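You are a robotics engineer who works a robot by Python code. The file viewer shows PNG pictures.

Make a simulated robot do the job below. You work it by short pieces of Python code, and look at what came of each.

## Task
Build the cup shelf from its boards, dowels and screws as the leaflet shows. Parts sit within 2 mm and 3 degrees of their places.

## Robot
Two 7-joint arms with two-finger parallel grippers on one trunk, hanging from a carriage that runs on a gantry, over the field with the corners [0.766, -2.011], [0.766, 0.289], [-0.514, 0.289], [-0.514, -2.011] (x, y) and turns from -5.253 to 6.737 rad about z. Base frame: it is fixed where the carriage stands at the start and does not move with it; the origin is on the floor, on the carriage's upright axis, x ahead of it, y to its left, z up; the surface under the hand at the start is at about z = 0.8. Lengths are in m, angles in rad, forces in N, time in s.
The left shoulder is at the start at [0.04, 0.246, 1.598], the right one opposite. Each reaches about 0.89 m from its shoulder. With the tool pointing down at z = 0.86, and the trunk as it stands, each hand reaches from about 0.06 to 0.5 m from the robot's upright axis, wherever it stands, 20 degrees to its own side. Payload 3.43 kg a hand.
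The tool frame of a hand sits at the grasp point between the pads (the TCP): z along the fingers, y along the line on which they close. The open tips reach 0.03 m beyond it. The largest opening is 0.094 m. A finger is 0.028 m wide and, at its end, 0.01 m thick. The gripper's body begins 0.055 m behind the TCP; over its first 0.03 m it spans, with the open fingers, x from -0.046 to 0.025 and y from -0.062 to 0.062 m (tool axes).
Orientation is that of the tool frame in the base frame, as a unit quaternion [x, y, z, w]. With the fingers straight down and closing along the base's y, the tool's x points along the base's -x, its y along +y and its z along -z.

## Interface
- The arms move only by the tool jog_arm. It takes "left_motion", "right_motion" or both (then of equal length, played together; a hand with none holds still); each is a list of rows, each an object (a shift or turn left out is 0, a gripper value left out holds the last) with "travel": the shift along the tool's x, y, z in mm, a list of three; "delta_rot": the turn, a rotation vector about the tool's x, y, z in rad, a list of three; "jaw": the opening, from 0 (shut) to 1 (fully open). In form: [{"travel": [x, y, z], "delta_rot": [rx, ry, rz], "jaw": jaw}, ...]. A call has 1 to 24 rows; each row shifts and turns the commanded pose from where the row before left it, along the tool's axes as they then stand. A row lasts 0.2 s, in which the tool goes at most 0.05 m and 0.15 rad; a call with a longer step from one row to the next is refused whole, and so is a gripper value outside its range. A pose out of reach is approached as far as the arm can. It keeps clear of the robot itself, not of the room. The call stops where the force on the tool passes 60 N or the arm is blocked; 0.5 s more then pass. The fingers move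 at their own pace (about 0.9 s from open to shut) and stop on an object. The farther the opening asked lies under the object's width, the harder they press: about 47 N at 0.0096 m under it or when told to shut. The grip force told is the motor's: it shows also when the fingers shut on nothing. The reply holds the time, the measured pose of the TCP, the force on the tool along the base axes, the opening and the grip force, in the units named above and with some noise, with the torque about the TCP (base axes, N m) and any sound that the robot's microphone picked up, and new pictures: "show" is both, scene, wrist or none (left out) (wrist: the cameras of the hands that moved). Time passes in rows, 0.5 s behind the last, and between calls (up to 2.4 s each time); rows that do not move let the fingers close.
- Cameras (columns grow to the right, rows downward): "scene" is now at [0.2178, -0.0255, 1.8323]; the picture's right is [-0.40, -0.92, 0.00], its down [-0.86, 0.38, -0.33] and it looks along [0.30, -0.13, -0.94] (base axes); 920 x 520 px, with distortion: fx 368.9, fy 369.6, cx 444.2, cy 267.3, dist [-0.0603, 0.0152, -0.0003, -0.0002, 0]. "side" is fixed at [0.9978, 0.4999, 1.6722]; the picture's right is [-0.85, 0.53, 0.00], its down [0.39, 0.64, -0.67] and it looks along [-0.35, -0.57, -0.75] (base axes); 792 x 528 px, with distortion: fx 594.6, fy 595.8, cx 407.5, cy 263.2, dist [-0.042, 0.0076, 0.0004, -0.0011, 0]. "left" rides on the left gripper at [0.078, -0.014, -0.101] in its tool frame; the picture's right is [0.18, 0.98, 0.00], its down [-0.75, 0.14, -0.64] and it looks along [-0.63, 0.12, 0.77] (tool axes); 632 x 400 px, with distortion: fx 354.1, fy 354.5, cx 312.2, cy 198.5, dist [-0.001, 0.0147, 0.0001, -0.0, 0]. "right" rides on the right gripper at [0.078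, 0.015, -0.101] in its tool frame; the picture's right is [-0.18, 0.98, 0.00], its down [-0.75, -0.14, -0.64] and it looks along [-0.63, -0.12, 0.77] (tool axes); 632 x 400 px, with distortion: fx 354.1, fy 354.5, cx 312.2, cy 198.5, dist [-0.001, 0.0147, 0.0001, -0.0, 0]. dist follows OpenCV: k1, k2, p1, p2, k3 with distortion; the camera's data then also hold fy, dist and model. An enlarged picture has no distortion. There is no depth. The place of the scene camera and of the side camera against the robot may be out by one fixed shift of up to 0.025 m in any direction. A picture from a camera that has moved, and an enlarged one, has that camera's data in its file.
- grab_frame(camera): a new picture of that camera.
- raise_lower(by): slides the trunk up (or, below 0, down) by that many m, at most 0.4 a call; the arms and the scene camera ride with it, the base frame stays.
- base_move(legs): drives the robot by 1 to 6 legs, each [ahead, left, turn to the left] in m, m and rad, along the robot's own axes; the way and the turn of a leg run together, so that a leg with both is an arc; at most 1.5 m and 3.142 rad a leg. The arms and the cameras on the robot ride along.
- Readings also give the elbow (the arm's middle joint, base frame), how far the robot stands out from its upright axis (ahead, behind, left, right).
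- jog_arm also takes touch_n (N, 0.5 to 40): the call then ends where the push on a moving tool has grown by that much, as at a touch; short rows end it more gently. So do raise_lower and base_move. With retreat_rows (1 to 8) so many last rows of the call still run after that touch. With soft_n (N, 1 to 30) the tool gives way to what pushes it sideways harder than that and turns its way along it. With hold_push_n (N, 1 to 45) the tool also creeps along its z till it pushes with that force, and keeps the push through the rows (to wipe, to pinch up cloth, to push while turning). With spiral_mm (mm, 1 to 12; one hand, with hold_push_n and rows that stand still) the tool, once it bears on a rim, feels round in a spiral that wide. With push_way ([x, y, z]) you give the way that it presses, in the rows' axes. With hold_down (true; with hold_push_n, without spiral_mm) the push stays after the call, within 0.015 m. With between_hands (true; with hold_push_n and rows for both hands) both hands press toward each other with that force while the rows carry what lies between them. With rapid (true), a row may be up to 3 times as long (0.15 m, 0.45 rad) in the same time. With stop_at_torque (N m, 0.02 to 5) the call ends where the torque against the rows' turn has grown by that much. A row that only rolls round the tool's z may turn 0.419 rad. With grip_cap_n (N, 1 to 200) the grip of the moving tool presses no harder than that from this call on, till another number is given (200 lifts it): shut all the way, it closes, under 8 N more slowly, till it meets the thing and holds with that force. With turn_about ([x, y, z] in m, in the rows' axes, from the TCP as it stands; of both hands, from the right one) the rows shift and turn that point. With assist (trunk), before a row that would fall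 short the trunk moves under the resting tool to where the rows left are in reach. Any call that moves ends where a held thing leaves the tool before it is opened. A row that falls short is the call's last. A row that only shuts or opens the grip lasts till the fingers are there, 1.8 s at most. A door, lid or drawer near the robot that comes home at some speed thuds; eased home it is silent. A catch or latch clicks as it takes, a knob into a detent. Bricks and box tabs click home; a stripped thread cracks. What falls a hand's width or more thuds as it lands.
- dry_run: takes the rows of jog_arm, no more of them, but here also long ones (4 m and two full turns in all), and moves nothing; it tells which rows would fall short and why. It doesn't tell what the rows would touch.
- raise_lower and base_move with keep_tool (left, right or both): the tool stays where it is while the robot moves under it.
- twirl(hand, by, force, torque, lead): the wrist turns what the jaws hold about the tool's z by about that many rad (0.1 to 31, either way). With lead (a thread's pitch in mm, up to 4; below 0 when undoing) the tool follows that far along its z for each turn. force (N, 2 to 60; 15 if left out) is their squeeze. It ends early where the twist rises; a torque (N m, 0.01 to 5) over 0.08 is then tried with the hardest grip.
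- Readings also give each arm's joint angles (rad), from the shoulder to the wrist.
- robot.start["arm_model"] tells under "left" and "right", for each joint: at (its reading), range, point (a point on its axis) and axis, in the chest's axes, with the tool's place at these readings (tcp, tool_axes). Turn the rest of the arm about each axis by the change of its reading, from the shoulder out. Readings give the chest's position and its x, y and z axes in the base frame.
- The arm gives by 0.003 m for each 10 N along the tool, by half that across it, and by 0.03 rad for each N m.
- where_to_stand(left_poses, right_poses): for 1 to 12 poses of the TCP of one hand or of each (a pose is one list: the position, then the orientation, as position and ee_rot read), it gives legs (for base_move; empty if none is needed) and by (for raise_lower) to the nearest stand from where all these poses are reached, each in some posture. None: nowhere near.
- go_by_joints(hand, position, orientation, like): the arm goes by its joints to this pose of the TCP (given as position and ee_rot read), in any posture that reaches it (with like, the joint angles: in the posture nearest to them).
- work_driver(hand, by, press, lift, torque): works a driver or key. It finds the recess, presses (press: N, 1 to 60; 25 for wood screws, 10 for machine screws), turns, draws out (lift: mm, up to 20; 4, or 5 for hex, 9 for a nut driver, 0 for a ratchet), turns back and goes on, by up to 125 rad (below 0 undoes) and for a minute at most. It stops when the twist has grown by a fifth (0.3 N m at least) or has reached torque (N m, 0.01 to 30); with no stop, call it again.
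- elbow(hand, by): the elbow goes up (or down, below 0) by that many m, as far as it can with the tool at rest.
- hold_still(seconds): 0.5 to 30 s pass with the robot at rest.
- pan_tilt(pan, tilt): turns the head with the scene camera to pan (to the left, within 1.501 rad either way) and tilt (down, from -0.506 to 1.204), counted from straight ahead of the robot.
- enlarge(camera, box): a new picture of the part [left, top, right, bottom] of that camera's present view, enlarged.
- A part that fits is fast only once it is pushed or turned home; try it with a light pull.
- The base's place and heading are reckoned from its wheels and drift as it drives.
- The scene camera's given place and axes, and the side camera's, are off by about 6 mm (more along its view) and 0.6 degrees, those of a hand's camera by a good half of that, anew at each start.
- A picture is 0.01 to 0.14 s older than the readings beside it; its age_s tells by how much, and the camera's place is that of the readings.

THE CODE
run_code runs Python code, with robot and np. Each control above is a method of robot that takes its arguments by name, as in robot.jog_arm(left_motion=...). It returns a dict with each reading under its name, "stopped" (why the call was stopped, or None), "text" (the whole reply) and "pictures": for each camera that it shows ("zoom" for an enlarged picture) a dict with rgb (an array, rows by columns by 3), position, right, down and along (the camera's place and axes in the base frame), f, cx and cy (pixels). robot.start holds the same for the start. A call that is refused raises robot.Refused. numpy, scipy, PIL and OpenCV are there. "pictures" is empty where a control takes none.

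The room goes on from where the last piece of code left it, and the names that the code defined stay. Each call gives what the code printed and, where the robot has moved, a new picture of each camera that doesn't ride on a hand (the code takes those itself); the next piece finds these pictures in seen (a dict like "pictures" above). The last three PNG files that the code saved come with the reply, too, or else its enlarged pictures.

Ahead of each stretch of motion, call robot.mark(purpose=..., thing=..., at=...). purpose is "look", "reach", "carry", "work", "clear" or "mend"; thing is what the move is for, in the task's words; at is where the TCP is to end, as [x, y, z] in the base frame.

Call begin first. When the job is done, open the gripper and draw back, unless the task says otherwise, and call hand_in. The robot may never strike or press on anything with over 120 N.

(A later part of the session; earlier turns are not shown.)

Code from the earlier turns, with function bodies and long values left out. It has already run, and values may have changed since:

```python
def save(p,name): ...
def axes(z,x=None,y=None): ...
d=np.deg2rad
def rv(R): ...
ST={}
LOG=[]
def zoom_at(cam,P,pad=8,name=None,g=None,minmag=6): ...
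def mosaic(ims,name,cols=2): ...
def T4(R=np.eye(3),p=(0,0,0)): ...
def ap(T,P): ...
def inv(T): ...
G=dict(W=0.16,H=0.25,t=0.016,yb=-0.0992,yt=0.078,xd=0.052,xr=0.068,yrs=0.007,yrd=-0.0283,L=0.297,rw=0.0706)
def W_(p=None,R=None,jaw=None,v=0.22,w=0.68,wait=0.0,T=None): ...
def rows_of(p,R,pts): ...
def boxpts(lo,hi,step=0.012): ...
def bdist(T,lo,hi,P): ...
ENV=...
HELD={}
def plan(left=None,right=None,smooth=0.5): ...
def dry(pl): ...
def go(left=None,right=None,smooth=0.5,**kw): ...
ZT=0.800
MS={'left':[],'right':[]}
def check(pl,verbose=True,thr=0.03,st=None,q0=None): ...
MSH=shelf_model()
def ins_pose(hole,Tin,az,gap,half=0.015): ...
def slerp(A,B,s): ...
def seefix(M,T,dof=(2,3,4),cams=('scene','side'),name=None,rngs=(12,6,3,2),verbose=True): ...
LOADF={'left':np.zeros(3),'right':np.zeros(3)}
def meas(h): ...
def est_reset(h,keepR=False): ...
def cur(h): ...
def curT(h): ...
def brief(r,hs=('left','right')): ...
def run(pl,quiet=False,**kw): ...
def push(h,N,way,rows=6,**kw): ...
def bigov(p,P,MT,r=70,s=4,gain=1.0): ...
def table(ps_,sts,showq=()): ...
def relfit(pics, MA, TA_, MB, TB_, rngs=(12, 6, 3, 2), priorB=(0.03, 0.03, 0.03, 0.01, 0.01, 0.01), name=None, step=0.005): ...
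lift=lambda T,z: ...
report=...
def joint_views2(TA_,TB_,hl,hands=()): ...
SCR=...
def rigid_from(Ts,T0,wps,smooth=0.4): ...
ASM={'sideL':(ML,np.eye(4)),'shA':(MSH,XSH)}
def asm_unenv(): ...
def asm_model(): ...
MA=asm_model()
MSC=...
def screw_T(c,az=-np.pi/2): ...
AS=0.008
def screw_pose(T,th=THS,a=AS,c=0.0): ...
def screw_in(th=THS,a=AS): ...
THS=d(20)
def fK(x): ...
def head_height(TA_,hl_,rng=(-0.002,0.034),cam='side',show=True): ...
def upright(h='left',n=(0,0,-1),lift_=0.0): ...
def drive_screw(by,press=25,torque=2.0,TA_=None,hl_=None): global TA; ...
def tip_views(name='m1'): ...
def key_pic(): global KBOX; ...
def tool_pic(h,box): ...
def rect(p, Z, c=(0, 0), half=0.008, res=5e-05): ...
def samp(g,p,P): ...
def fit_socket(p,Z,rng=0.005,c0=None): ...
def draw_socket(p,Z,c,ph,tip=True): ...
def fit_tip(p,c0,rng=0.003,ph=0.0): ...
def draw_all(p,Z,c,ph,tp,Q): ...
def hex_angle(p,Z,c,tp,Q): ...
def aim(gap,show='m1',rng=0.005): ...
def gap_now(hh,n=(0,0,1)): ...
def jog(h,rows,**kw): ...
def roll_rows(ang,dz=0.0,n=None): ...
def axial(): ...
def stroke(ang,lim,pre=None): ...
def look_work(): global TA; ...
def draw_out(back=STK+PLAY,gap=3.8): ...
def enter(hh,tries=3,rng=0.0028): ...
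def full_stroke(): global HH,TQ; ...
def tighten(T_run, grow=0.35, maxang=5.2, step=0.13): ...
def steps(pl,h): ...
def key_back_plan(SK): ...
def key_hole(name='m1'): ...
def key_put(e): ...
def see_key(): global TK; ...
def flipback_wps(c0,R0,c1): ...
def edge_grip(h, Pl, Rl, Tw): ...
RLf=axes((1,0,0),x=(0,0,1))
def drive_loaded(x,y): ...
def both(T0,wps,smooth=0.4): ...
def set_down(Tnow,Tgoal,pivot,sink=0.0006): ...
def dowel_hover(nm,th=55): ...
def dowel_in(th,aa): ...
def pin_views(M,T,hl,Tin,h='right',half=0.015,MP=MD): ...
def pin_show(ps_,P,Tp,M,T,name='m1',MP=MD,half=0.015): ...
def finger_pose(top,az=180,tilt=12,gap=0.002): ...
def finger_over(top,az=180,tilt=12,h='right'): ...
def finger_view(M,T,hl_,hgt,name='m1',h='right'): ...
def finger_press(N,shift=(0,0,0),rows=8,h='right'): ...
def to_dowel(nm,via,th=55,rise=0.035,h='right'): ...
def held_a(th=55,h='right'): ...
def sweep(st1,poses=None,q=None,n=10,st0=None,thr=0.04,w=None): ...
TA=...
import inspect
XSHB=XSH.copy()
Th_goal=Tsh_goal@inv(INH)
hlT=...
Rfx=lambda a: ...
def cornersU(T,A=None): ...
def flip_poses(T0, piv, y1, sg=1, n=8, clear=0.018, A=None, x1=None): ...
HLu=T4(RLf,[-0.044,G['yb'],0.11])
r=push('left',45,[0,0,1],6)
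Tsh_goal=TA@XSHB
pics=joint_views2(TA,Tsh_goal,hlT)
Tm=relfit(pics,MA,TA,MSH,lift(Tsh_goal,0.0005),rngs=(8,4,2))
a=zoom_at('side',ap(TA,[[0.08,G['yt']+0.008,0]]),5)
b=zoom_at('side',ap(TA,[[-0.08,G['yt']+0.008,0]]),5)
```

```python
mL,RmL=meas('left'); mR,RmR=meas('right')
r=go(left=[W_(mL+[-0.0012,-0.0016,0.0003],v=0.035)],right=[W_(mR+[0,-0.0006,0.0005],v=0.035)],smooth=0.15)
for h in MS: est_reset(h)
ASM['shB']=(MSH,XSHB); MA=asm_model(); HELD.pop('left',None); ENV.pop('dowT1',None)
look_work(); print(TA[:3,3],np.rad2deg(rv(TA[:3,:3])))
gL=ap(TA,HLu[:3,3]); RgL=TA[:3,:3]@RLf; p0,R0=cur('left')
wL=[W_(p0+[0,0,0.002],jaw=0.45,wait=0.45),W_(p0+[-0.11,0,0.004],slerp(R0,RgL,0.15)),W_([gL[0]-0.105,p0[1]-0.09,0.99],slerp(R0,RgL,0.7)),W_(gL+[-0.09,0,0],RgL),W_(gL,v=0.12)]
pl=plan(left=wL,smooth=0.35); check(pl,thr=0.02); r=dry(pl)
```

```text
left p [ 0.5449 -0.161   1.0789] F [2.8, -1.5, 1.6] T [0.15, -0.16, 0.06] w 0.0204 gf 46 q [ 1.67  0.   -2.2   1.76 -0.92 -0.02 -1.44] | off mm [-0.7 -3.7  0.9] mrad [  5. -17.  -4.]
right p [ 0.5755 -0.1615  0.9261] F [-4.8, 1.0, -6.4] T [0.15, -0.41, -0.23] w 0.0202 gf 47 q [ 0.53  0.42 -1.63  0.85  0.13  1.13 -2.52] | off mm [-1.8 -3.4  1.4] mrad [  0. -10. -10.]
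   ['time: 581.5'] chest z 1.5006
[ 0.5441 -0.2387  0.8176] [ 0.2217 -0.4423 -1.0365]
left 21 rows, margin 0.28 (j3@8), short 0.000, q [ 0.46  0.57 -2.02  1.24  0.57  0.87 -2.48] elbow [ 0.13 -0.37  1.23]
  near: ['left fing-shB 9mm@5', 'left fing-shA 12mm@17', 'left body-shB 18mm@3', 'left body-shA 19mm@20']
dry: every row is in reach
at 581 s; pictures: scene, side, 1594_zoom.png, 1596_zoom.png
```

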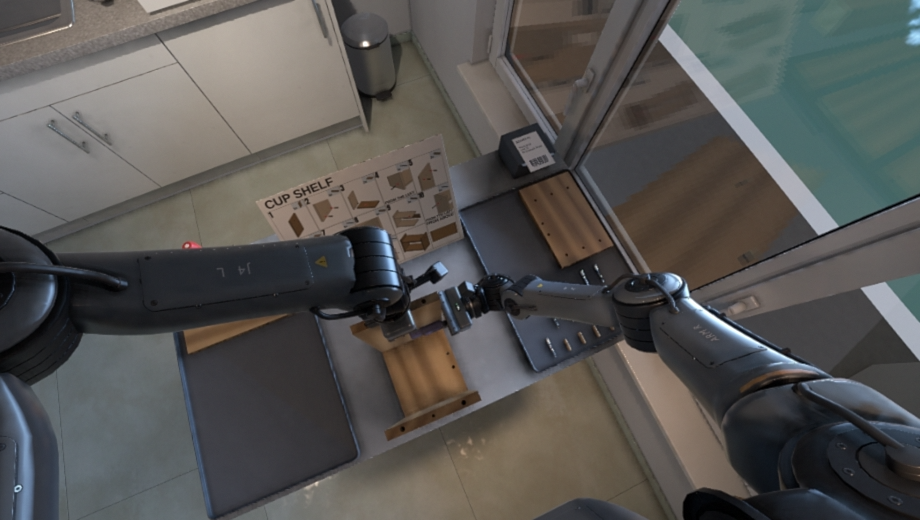

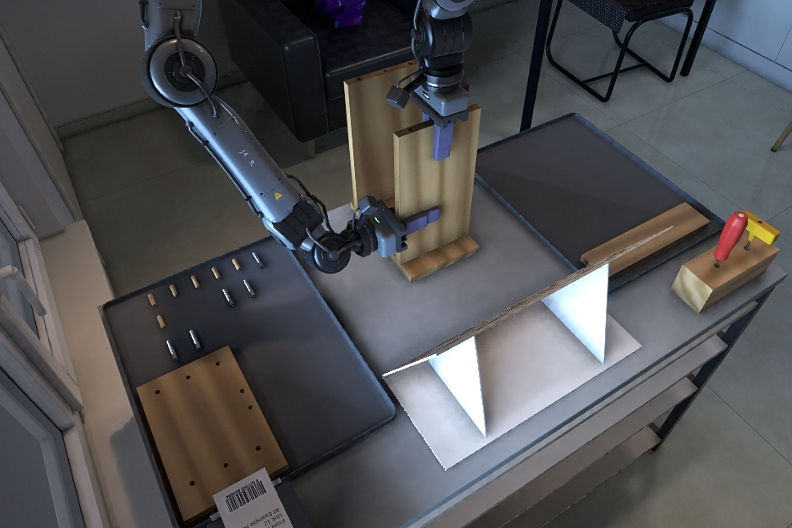

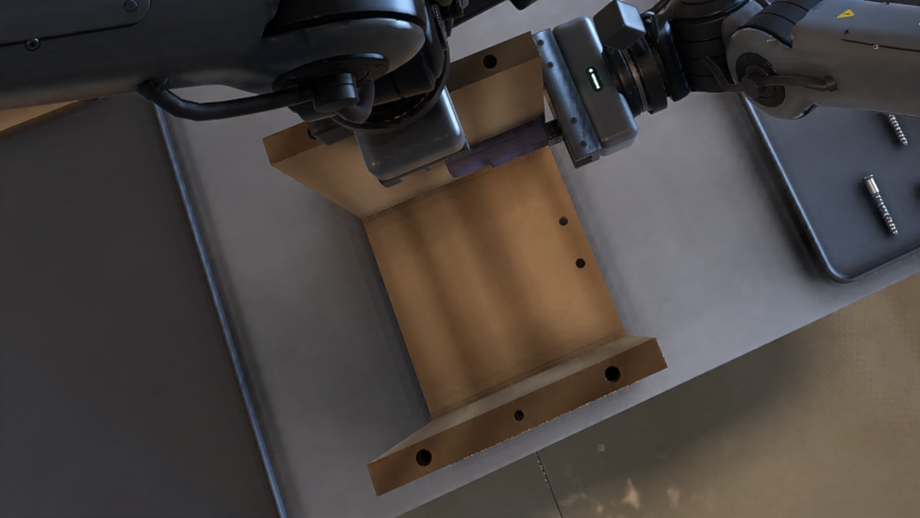

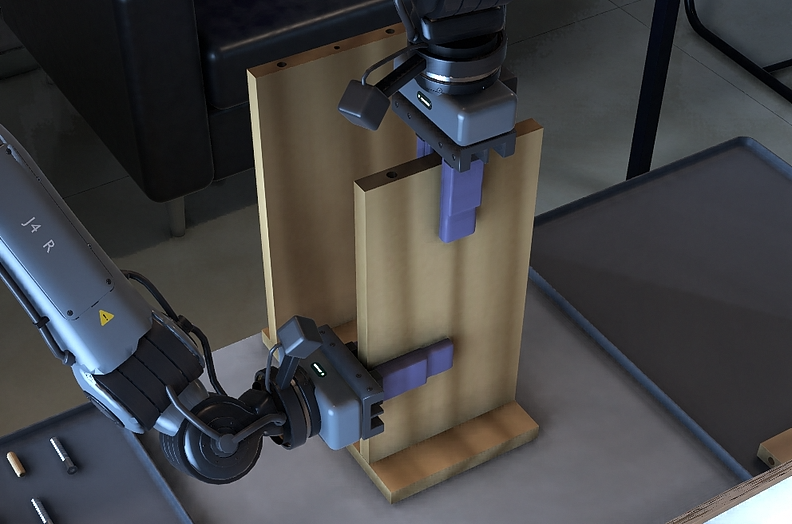

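```python
gL=gL-[0,0,0.0016]
wL=[W_(p0+[0,0,0.002],jaw=0.5,wait=0.45),W_(p0+[-0.11,0,0.004],slerp(R0,RgL,0.15)),W_([gL[0]-0.105,p0[1]-0.09,0.99],slerp(R0,RgL,0.7)),W_(gL+[-0.09,0,0],RgL),W_(gL,v=0.12)]
pr,Rr=cur('right')
pl=plan(left=wL,right=[W_(pr-[0.001,0,0.0024],v=0.005)],smooth=0.35)
robot.mark(purpose='reach',thing='bottom shelf (to turn the work over)',at=[float(v) for v in gL])
r=run(pl); look_work(); print(TA[:3,3],np.rad2deg(rv(TA[:3,:3])))
if not r['stopped']:
    r=go(left=edge_grip('left',HLu[:3,3],RLf,TA),smooth=0.1,grip_cap_n=200); brief(r,['right'])
    for h in MS: est_reset(h)
    look_work(); print(TA[:3,3],np.rad2deg(rv(TA[:3,:3])))
    for h in MS: print(h,np.round(1000*(inv(TA)@curT(h))[:3,3],1))
```

```text
left p [ 0.4936 -0.3377  0.9217] F [1.4, 0.4, 0.7] T [-0.01, 0.01, -0.01] w 0.0470 gf 0 q [ 0.43  0.59 -1.95  1.24  0.48  0.89 -2.54] | off mm [-3.8 -0.2 -3.5] mrad [-4. 14. -4.]
right p [ 0.577  -0.1625  0.9243] F [0.5, 1.4, -3.0] T [0.13, -0.11, 0.0] w 0.0202 gf 47 q [ 0.53  0.41 -1.62  0.83  0.14  1.14 -2.52] | off mm [ 1.5 -0.8 -1.5] mrad [ 0. 10.  4.]
   ['time: 587.6'] chest z 1.5001
[ 0.5441 -0.2388  0.8176] [ 0.3116  0.177  -0.8379]
left off centre mm 0.1 mrad [ 5. -3.  7.]
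left p [ 0.4928 -0.3377  0.9215] F [-0.5, 2.4, 0.6] T [0.03, 0.29, -0.13] w 0.0204 gf 46 q [ 0.43  0.59 -1.95  1.25  0.49  0.89 -2.54] | off mm [-0.9  0.  -0.7] mrad [-4.  3.  7.]
   ['time: 588.8'] chest z 1.5001
right p [ 0.5768 -0.1625  0.9242] F [-0.3, -0.6, -3.1] T [0.09, -0.04, 0.1] w 0.0202 gf 47 q [ 0.53  0.41 -1.62  0.83  0.14  1.14 -2.52] | off mm [ 1.3 -0.8 -1.6] mrad [-1.  9.  5.]
   ['time: 588.8'] chest z 1.5001
[ 0.5441 -0.2388  0.8176] [ 0.3147  0.1659 -0.8136]
left [-50.1 -99.5 104.1]
right [ 31.3  77.5 107.3]
at 589 s; pictures: scene, side, 1605_zoom.png, 1610_zoom.png, 1612_zoom.png
```

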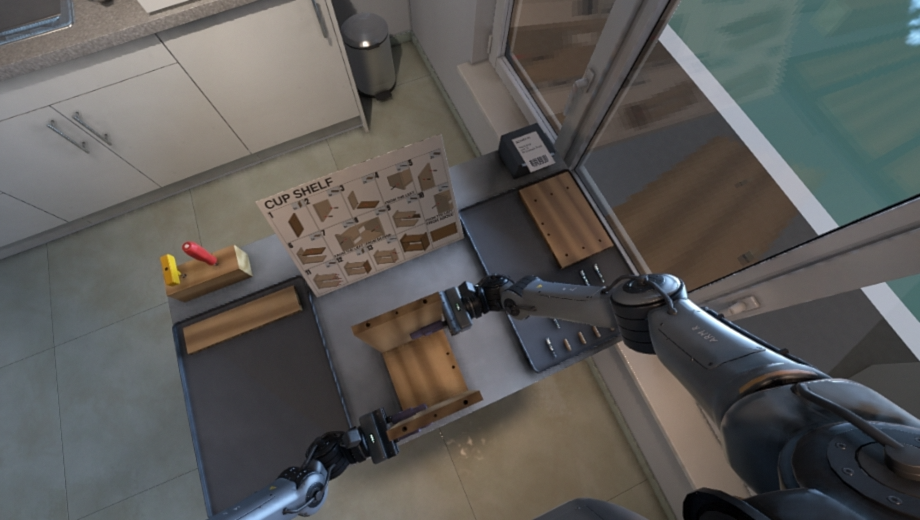

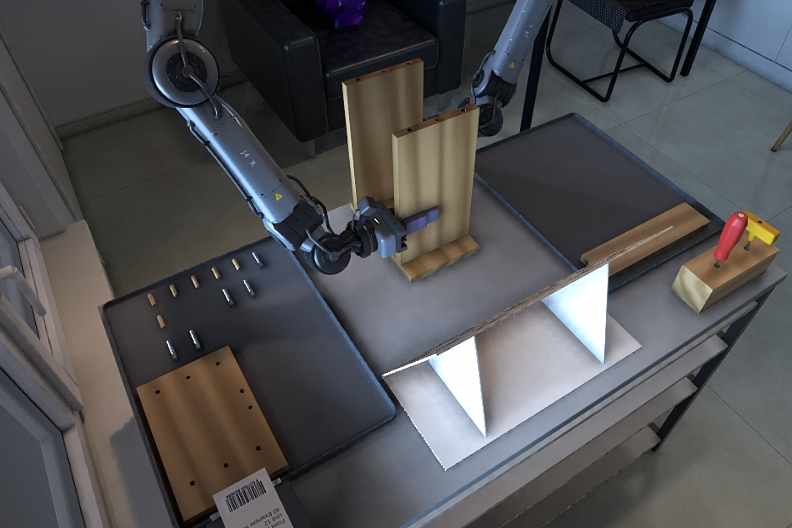

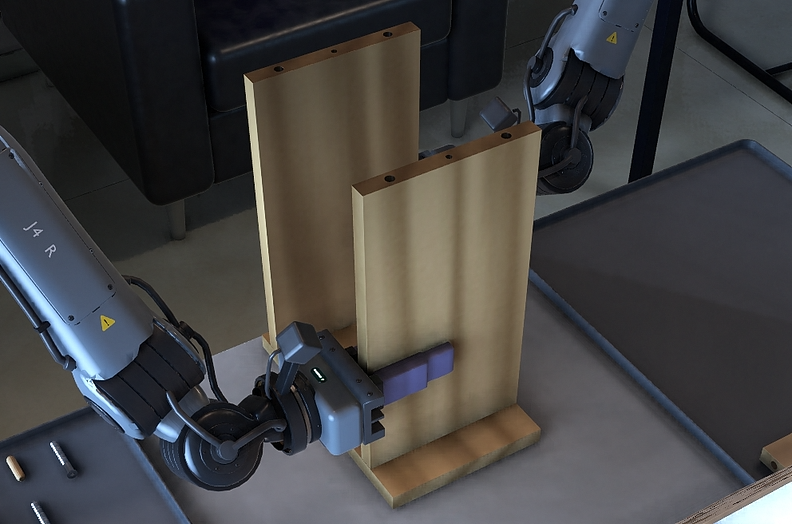

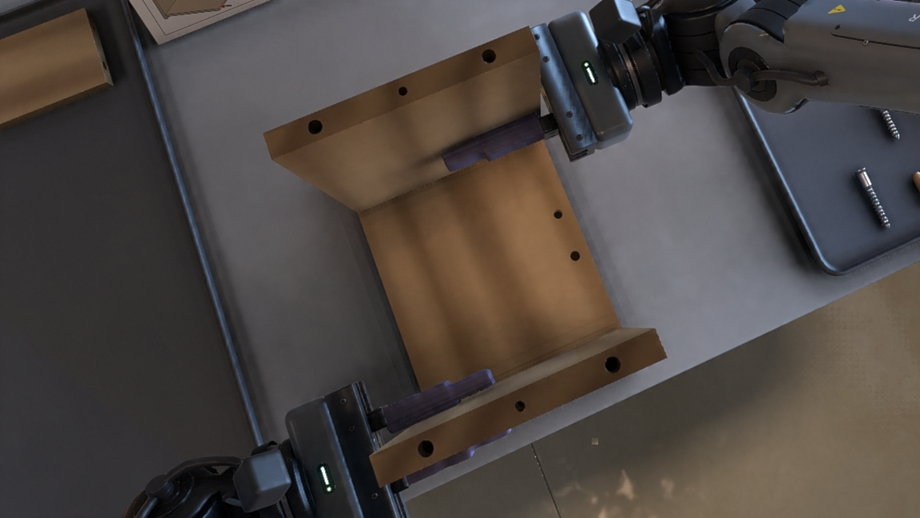

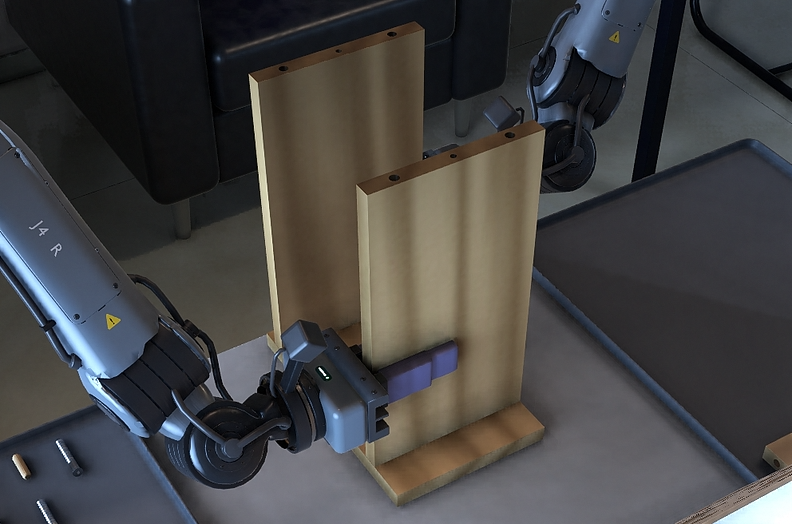

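```python
print(THS,AS,SCR); print(MSC.keys())
Ts=screw_T('s5') if 'nm' in inspect.signature(screw_T).parameters else None
```

```text
0.3490658503988659 0.008 {'s1': (0.853, -0.323), 's2': (0.895, -0.263), 's3': (0.937, -0.263), 's4': (0.979, -0.263), 's5': (1.0213, -0.2029), 's6': (1.0633, -0.2029)}
dict_keys(['boxes', 'hulls', 'step', 'wood'])
(c, az=-1.5707963267948966)
at 589 s; pictures: none, as the robot has not moved
```

```python
Ts5=screw_T(SCR['s5']); Ts6=screw_T(SCR['s6']); Tin=screw_in()
ps_=[('right',)+screw_pose(Ts5,c=0.007),('right',)+screw_pose(Ts6,c=0.007)]
for hx,hy in ((0.54,-0.23),(0.50,-0.23),(0.50,-0.20),(0.47,-0.22)): ps_.append(('right',)+ins_pose([hx,hy,1.113],Tin,d(180),0.005,0.025))
table(ps_,[(0.53,-0.532,1.50),(0.56,-0.532,1.50),(0.56,-0.56,1.47)],showq=(0,2,4))
def flip_plan(piv,x1,y1,sg=1,hover=0.012,w=0.62,n=8,A=None,yaw=None):
    X=T4(np.eye(3),piv); FP=flip_poses(TA,piv,y1,sg,n,0.03,A,x1); Tg=FP[-1].copy()
    up=np.sign(Tg[2,2]); xa=Tg[:3,0].copy() if yaw is None else np.array([np.cos(yaw),np.sin(yaw),0]); Tg[:3,:3]=axes([0,0,up],x=xa)
    Tg[2,3]=ZT-cornersU(T4(Tg[:3,:3],[0,0,0])@inv(X),A)[:,2].min()
    zs=np.array([T[2,3] for T in FP]); zm=zs.copy()
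    zm[n//2]=max(zs[n//2],(zs[n//2-1]+zs[n//2+1])/2)
    wps=[W_(FP[0][:3,3]+[0,0,0.025],FP[0][:3,:3],v=0.1)]+[W_([T[0,3],T[1,3],z],T[:3,:3],w=w) for T,z in zip(FP[1:-1],zm[1:-1])]+[W_(Tg[:3,3]+[0,0,hover+0.008],Tg[:3,:3],w=w),W_(Tg[:3,3]+[0,0,hover],v=0.06)]
    pl,TT=both(TA@X,wps,0.4); rep={}
    Pl=np.vstack([ap(Xa,boxpts(*M['boxes'][0])) for M,Xa in (A or ASM).values()]); lows=[]
    for i,T in enumerate(TT):
        P=ap(T@inv(X),Pl); lows.append(P[:,2].min()-ZT)
        for en,(Te,lo,hi) in ENV.items():
            if en in ASM or en=='table': continue
            dd=bdist(Te,lo,hi,P).min()
            if dd<0.05 and dd<rep.get(en,(9,))[0]: rep[en]=(round(dd,3),i)
    print('lowest mm',np.round(1000*np.array(lows)).astype(int).tolist(),rep)
    return pl,TT,Tg@inv(X)
piv=np.mean([(inv(TA)@curT(h))[:3,3] for h in MS],0); piv[0]=0
asm_unenv(); pl,TT,Tg=flip_plan(piv,0.51,-0.135,yaw=0.0); check(pl); dry(pl); print(np.round(Tg,3))
```

```text
(0.53, -0.532, 1.5) [0.56 0.56 0.33 0.35 0.43 0.4 ]
        0 [ 0.31  0.39  0.28  0.66 -0.72 -1.45  0.25]
        2 [ 0.09  0.74 -0.52  2.19 -1.03 -0.04  0.61]
        4 [ 0.25  0.65 -0.66  2.09 -1.   -0.09  0.64]
(0.56, -0.532, 1.5) [0.54 0.57 0.34 0.37 0.45 0.44]
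        0 [ 0.29  0.35  0.26  0.71 -0.85 -1.47  0.41]
        2 [ 0.11  0.64 -0.55  2.17 -1.06 -0.12  0.61]
        4 [ 0.27  0.56 -0.69  2.06 -1.02 -0.16  0.64]
(0.56, -0.56, 1.47) [0.48 0.54 0.35 0.38 0.47 0.44]
        0 [ 0.37  0.37  0.28  0.68 -0.99 -1.53  0.53]
        2 [ 0.28  0.69 -0.63  2.17 -1.03 -0.07  0.74]
        4 [ 0.44  0.61 -0.78  2.05 -0.98 -0.1   0.76]
lowest mm [6, 19, 25, 26, 27, 28, 27, 27, 28, 27, 27, 30, 36, 46, 57, 70, 60, 40, 29, 26, 27, 27, 26, 27, 27, 23, 20, 18, 15, 12] {}
left 30 rows, margin 0.46 (j7@0), short 0.000, q [ 0.72  0.39 -1.38  0.73 -0.53  1.2   0.3 ] elbow [ 0.18 -0.27  1.26]
right 30 rows, margin 0.50 (j7@0), short 0.000, q [ 0.12  0.49 -0.77  1.34 -0.9   0.64 -0.08] elbow [ 0.91 -0.43  1.2 ]
  near: []
dry: every row is in reach
[[ 1.     0.     0.     0.51 ]
 [ 0.    -1.     0.    -0.146]
 [ 0.     0.    -1.     1.097]
 [ 0.     0.     0.     1.   ]]
at 589 s; pictures: scene, side
```

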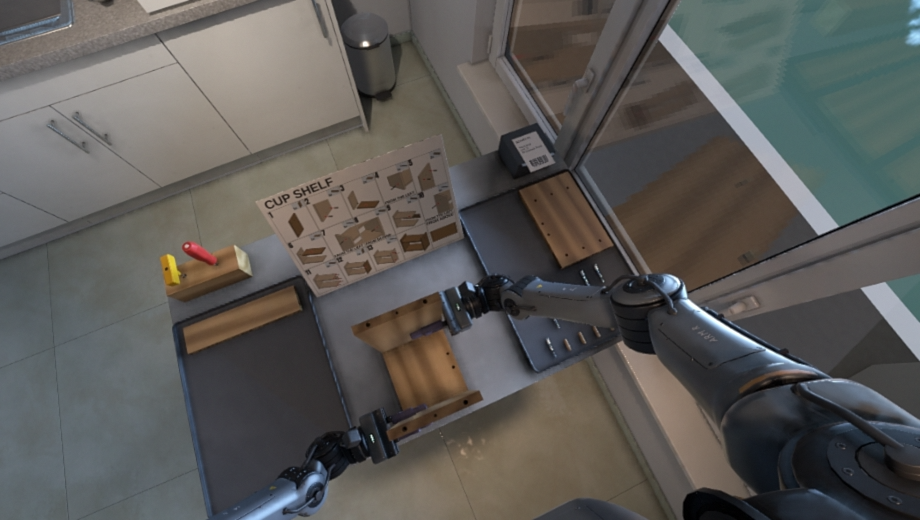

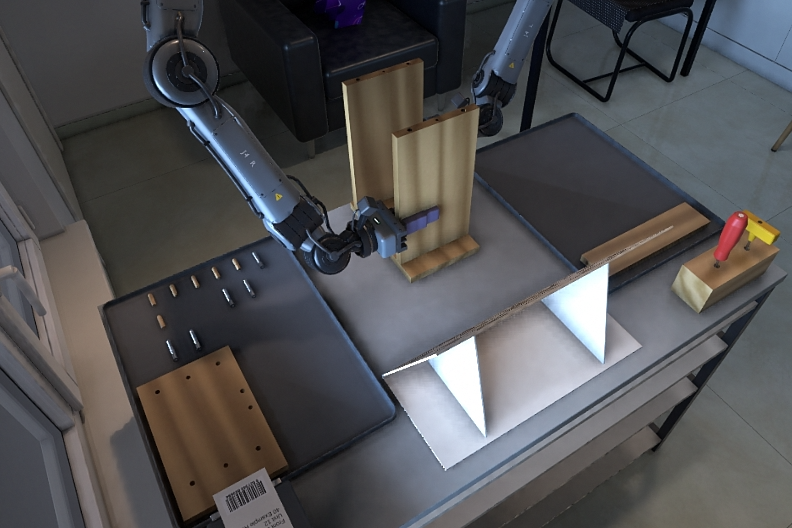

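```python
def flip_plan2(piv,x1,y1,sg=1,hover=0.014,w=0.73,n=8,A=None,yaw=None,up0=0.028):
    X=T4(np.eye(3),piv); FP=flip_poses(TA,piv,y1,sg,n,0.03,A,x1); Tg=FP[-1].copy()
    up=np.sign(Tg[2,2]); xa=Tg[:3,0].copy() if yaw is None else np.array([np.cos(yaw),np.sin(yaw),0]); Tg[:3,:3]=axes([0,0,up],x=xa)
    Tg[2,3]=ZT-cornersU(T4(Tg[:3,:3],[0,0,0])@inv(X),A)[:,2].min()
    zm=np.array([T[2,3] for T in FP]); zm[n//2]=max(zm[n//2],(zm[n//2-1]+zm[n//2+1])/2)
    T0=TA@X; T1=lift(T0,up0); Ts={h:curT(h) for h in MS}
    pl1,TT1=rigid_from(Ts,T0,[W_(T1[:3,3],v=0.07)],0.25)
    wps=[W_([T[0,3],T[1,3],z],T[:3,:3],w=w) for T,z in zip(FP[1:-1],zm[1:-1])]+[W_(Tg[:3,3]+[0,0,hover],Tg[:3,:3],w=w)]
    pl2,TT=rigid_from({h:lift(Ts[h],up0) for h in MS},T1,wps,0.32); rep={}
    Pl=np.vstack([ap(Xa,boxpts(*M['boxes'][0])) for M,Xa in (A or ASM).values()]); lows=[]
    for i,T in enumerate(TT):
        P=ap(T@inv(X),Pl); lows.append(P[:,2].min()-ZT)
        for en,(Te,lo,hi) in ENV.items():
            if en in ASM or en=='table': continue
            dd=bdist(Te,lo,hi,P).min()
            if dd<0.05 and dd<rep.get(en,(9,))[0]: rep[en]=(round(dd,3),i)
    st_=max(max(np.linalg.norm(r_['delta_rot']) for r_ in rows_of(*pl1[h][-1][:2],pl2[h])) for h in MS); sp_=max(max(np.linalg.norm(r_['travel']) for r_ in rows_of(*pl1[h][-1][:2],pl2[h])) for h in MS)
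    print(len(TT),'rows; lowest mm',np.round(1000*np.array(lows)).astype(int).tolist(),rep,'max step %.3f rad %.0f mm'%(st_,sp_))
    check({h:pl1[h]+pl2[h] for h in MS}); r=dry({h:pl1[h]+pl2[h] for h in MS})
    ok='every row' in r['text'] and min(lows)>0.008 and st_<0.1499 and sp_<49.9
    return pl1,pl2,Tg@inv(X),TT[-1]@inv(X),ok
pl1,pl2,Tg,Tend,ok=flip_plan2(piv,0.51,-0.135,yaw=0.0); print(ok)
if ok and len(pl2['left'])<=24:
    robot.mark(purpose='carry',thing='left side with both shelves (turn over)',at=[float(v) for v in pl2['right'][-1][0]])
    for h in MS: LOADF[h]=np.array([0,0,-7.8])
    r=run(pl1)
    if not r['stopped']:
        r=run(pl2)
        TA=seefix(MA,Tend,dof=range(6),name='m1'); print(np.round(1000*(TA[:3,3]-Tend[:3,3]),1),np.round(np.rad2deg(rv(TA[:3,:3]@Tg[:3,:3].T)),2))
```

```text
24 rows; lowest mm [29, 28, 28, 28, 27, 28, 27, 27, 29, 37, 47, 61, 71, 48, 30, 26, 27, 27, 26, 27, 23, 17, 14, 14] {} max step 0.145 rad 29 mm
left 28 rows, margin 0.45 (j7@3), short 0.000, q [ 0.72  0.4  -1.37  0.75 -0.52  1.2   0.32] elbow [ 0.18 -0.27  1.26]
right 28 rows, margin 0.50 (j7@0), short 0.000, q [ 0.12  0.49 -0.78  1.35 -0.89  0.64 -0.07] elbow [ 0.92 -0.43  1.2 ]
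  near: []
dry: every row is in reach
True
left p [ 0.4932 -0.339   0.9499] F [-0.1, 2.6, -4.7] T [0.2, 0.02, 0.08] w 0.0204 gf 47 q [ 0.5   0.65 -2.02  1.39  0.51  0.81 -2.54] | off mm [ 0.3 -0.9  0.5] mrad [ 6.  1. -3.]
right p [ 0.5761 -0.1634  0.9534] F [-0.4, -0.9, -11.3] T [0.22, -0.09, -0.02] w 0.0202 gf 46 q [ 0.56  0.51 -1.64  1.03  0.14  1.05 -2.5 ] | off mm [-0.7 -1.1  0.2] mrad [ 4. -1. -0.]
   ['time: 590.1'] chest z 1.5011
left p [ 0.4589 -0.0476  1.0067] F [-2.1, 5.9, -9.1] T [0.06, -0.1, 0.04] w 0.0204 gf 47 q [ 0.72  0.43 -1.4   0.78 -0.42  1.19  0.4 ] | off mm [-1.  -1.1 -0.1] mrad [-4.  2.  4.]
right p [ 0.5413 -0.2244  1.0046] F [2.3, -6.2, -7.4] T [0.15, 0.35, 0.1] w 0.0202 gf 47 q [ 0.12  0.45 -0.72  1.3  -0.99  0.63 -0.13] | off mm [ 0.  -0.9  0.9] mrad [-1. 13.  4.]
   ['time: 595.4'] chest z 1.5009
   scene 146 pts, median |e| 0.40 px
   side 427 pts, median |e| 0.13 px
  pose [ 0.5117 -0.1459  1.1116] euler zyx deg [  0.04   0.95 179.81]
[1.7 0.2 0.6] [-0.19  0.95  0.04]
at 595 s; pictures: scene, side, m1.png
```

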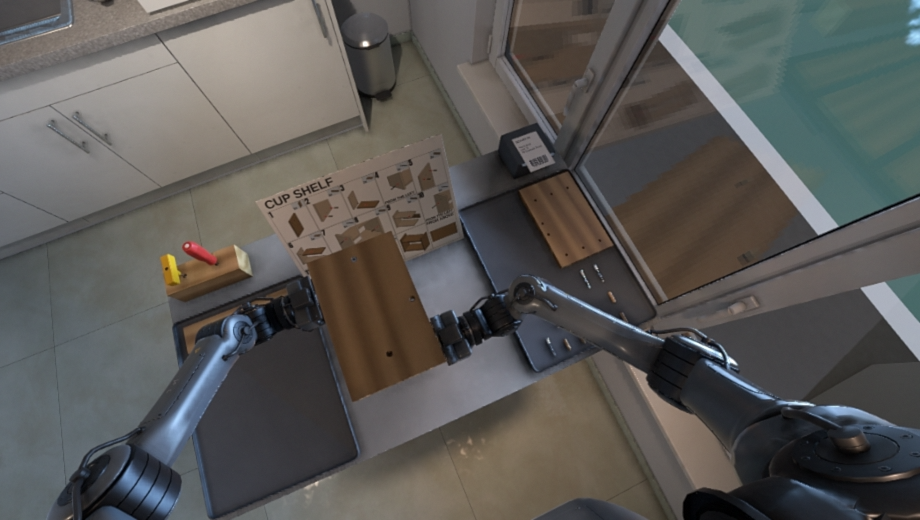

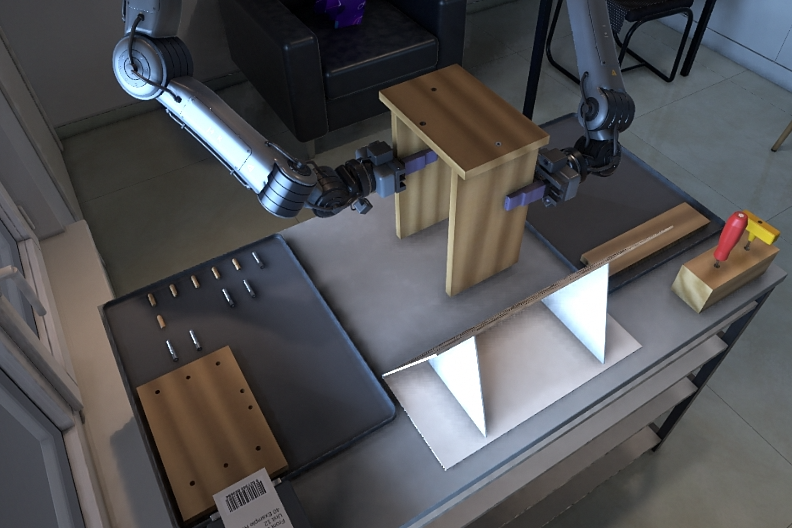

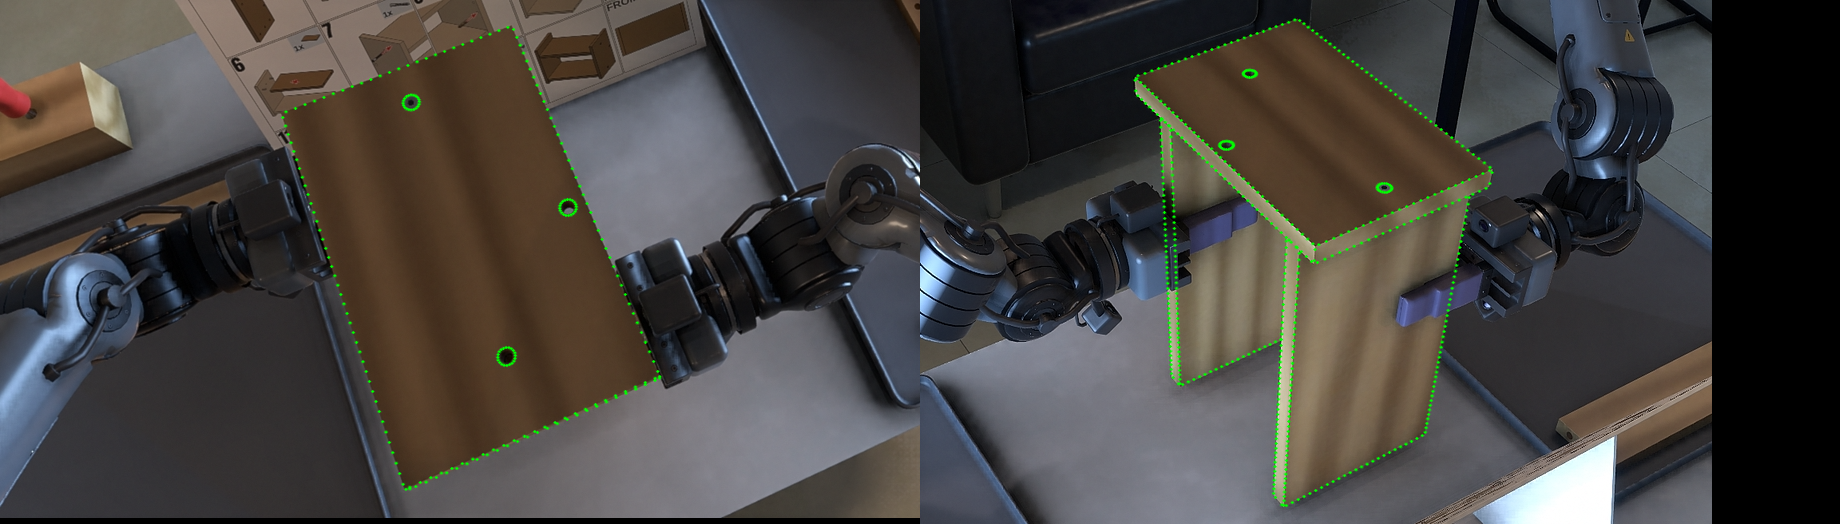

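```python
def set_down2(Tnow,Tgoal,pivot,sink=0.0015):
    X=T4(np.eye(3),pivot); T0=Tnow@X; T1=Tgoal@X
    pl,TT=both(T0,[W_(T1[:3,3]+[0,0,0.005],T1[:3,:3],v=0.04),W_(T1[:3,3]-[0,0,sink],v=0.012)],0.2)
    Fi=(np.array(ST['left_wrist_force'])-np.array(ST['right_wrist_force']))/2*[1,1,0]; n=len(TT)
    for h,s in (('left',1),('right',-1)): pl[h]=[(p+s*0.00018*Fi*min(1,(i+1)/3),R,j) for i,(p,R,j) in enumerate(pl[h])]
    for h in MS: LOADF[h]=np.zeros(3)
    return run(pl)
r=set_down2(TA,Tg,piv)
TA=Tg.copy(); look_work(); print(TA[:3,3],np.round(np.rad2deg(rv(TA[:3,:3]@Tg[:3,:3].T)),2))
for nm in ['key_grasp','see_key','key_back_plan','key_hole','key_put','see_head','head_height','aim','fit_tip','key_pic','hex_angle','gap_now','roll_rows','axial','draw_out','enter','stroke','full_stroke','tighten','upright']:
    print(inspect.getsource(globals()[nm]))
```

```text
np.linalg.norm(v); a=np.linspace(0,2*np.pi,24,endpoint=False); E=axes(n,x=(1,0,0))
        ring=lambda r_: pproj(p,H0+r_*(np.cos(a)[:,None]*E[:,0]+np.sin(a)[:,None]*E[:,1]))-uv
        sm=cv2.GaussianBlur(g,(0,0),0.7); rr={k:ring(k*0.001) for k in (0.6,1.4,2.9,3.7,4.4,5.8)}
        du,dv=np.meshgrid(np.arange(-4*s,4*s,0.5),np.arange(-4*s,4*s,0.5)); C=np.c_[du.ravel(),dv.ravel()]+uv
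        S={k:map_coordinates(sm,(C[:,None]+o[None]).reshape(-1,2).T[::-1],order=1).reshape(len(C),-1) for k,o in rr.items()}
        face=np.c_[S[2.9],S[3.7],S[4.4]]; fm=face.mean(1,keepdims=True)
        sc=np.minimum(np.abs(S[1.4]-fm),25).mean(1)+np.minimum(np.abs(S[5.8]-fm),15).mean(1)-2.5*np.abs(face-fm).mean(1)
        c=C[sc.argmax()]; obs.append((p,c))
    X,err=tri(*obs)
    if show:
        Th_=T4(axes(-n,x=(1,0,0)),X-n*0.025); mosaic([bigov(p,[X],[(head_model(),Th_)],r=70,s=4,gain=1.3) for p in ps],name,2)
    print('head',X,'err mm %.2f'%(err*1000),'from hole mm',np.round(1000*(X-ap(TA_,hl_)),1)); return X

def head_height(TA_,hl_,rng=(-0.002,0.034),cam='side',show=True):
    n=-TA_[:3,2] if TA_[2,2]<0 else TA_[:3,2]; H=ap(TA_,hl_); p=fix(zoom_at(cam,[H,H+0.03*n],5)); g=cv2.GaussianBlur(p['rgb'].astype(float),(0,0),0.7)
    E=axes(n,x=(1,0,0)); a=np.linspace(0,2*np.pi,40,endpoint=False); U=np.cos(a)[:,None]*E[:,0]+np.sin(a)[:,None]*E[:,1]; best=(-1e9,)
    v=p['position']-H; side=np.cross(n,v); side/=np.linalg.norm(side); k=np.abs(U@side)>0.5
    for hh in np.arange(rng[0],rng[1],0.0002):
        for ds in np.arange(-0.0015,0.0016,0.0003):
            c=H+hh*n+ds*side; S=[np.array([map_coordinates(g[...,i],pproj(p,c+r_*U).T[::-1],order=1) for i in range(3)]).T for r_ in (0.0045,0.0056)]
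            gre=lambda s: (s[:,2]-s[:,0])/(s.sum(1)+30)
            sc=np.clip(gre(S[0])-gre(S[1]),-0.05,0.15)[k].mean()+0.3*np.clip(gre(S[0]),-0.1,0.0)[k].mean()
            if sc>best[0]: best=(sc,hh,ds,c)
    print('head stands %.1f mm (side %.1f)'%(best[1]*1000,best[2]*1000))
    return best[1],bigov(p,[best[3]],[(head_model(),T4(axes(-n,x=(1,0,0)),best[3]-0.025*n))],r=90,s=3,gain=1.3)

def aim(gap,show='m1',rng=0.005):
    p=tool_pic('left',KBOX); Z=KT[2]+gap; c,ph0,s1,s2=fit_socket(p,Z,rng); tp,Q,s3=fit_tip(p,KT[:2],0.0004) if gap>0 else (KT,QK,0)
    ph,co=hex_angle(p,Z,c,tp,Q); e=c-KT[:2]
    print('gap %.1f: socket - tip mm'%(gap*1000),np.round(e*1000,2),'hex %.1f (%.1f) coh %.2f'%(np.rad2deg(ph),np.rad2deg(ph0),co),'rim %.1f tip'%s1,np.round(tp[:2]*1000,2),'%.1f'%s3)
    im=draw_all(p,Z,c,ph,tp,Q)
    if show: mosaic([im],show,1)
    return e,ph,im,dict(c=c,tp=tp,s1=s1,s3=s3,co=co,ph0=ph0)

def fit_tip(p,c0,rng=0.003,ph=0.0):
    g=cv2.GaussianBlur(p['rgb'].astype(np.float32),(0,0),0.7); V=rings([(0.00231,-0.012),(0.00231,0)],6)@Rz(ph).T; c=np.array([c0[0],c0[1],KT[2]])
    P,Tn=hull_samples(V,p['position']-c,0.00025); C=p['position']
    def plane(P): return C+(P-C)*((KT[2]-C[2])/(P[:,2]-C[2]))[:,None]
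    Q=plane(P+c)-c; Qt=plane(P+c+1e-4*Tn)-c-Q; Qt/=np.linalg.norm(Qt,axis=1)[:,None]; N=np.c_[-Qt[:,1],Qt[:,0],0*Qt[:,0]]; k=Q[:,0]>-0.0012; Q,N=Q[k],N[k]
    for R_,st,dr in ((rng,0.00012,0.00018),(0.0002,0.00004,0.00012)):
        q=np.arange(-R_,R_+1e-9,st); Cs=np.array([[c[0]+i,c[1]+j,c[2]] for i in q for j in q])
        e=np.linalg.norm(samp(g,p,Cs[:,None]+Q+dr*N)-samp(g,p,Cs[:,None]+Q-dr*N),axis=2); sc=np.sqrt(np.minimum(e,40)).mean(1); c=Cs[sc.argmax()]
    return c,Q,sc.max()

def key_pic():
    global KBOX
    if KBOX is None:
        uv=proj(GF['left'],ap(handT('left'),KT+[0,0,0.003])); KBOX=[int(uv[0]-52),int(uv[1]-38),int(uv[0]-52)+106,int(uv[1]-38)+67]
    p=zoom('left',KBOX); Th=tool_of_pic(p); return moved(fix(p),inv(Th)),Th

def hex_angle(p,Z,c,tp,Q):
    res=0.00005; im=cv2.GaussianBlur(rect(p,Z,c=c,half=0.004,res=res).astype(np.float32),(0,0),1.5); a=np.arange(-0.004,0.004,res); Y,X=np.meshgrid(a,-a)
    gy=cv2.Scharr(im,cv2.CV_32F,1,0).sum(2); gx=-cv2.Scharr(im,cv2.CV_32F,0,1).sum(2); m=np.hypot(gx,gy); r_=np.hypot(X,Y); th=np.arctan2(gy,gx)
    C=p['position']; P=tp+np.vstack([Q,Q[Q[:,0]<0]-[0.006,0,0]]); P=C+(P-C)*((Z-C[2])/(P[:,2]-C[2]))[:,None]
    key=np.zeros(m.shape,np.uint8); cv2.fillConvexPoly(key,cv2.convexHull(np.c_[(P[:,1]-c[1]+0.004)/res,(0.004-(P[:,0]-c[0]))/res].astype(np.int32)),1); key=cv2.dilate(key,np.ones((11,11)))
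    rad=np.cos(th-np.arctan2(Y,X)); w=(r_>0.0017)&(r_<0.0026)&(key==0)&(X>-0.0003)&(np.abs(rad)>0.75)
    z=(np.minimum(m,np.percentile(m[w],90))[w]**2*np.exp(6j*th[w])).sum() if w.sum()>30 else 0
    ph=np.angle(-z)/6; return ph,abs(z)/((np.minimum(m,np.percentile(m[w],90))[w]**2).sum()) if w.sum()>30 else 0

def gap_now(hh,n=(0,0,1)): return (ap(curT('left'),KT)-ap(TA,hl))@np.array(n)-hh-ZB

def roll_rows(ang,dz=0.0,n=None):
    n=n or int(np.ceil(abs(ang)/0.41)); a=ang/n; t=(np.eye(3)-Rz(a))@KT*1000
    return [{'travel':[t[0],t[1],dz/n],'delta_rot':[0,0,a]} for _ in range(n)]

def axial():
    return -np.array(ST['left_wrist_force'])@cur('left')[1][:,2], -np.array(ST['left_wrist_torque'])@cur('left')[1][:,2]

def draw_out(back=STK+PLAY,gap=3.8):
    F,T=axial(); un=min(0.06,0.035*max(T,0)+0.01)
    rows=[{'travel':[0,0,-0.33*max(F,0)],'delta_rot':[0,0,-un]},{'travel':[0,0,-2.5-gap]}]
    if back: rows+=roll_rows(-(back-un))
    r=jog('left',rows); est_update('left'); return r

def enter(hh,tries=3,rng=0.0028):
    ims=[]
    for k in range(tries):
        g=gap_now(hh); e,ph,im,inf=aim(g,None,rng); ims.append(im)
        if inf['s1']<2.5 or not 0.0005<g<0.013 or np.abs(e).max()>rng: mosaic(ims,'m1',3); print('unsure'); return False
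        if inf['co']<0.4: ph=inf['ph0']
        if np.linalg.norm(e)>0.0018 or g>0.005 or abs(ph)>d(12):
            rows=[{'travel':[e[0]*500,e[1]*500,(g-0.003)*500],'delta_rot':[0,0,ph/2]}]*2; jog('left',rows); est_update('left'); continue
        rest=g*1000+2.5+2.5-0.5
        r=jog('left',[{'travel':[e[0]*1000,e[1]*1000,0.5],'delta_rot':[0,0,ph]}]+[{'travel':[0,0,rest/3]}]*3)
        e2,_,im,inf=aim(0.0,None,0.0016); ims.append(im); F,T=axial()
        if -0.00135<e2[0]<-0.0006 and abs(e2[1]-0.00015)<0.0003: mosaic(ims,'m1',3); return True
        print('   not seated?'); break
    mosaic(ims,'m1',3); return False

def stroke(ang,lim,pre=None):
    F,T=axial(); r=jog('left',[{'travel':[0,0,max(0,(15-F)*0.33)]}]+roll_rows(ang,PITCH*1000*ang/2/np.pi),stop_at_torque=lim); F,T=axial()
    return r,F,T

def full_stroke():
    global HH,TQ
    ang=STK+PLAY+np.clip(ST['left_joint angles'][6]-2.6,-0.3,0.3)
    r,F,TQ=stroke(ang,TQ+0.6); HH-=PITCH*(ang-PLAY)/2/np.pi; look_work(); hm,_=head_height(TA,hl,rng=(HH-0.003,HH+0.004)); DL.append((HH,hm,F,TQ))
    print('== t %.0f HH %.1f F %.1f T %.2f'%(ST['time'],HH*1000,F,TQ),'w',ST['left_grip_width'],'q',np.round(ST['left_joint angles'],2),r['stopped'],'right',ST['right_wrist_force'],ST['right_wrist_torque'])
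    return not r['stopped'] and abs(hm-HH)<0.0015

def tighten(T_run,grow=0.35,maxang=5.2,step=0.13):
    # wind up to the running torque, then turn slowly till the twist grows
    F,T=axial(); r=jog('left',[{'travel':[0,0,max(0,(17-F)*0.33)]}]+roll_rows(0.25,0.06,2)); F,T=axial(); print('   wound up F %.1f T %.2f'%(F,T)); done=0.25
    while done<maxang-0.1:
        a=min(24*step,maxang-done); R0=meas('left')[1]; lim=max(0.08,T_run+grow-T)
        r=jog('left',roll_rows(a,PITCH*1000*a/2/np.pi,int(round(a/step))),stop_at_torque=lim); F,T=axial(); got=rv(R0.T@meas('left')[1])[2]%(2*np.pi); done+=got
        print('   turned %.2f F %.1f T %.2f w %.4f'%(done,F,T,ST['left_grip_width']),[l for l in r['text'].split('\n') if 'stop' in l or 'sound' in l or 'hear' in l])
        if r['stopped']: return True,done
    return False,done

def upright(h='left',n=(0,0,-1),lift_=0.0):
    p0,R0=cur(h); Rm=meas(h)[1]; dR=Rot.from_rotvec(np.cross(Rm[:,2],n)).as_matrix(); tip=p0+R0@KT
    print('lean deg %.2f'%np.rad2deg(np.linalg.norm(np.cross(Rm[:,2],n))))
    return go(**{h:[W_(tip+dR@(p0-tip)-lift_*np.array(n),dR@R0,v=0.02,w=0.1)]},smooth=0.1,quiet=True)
at 597 s; pictures: scene, side, 1632_zoom.png, 1634_zoom.png
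```

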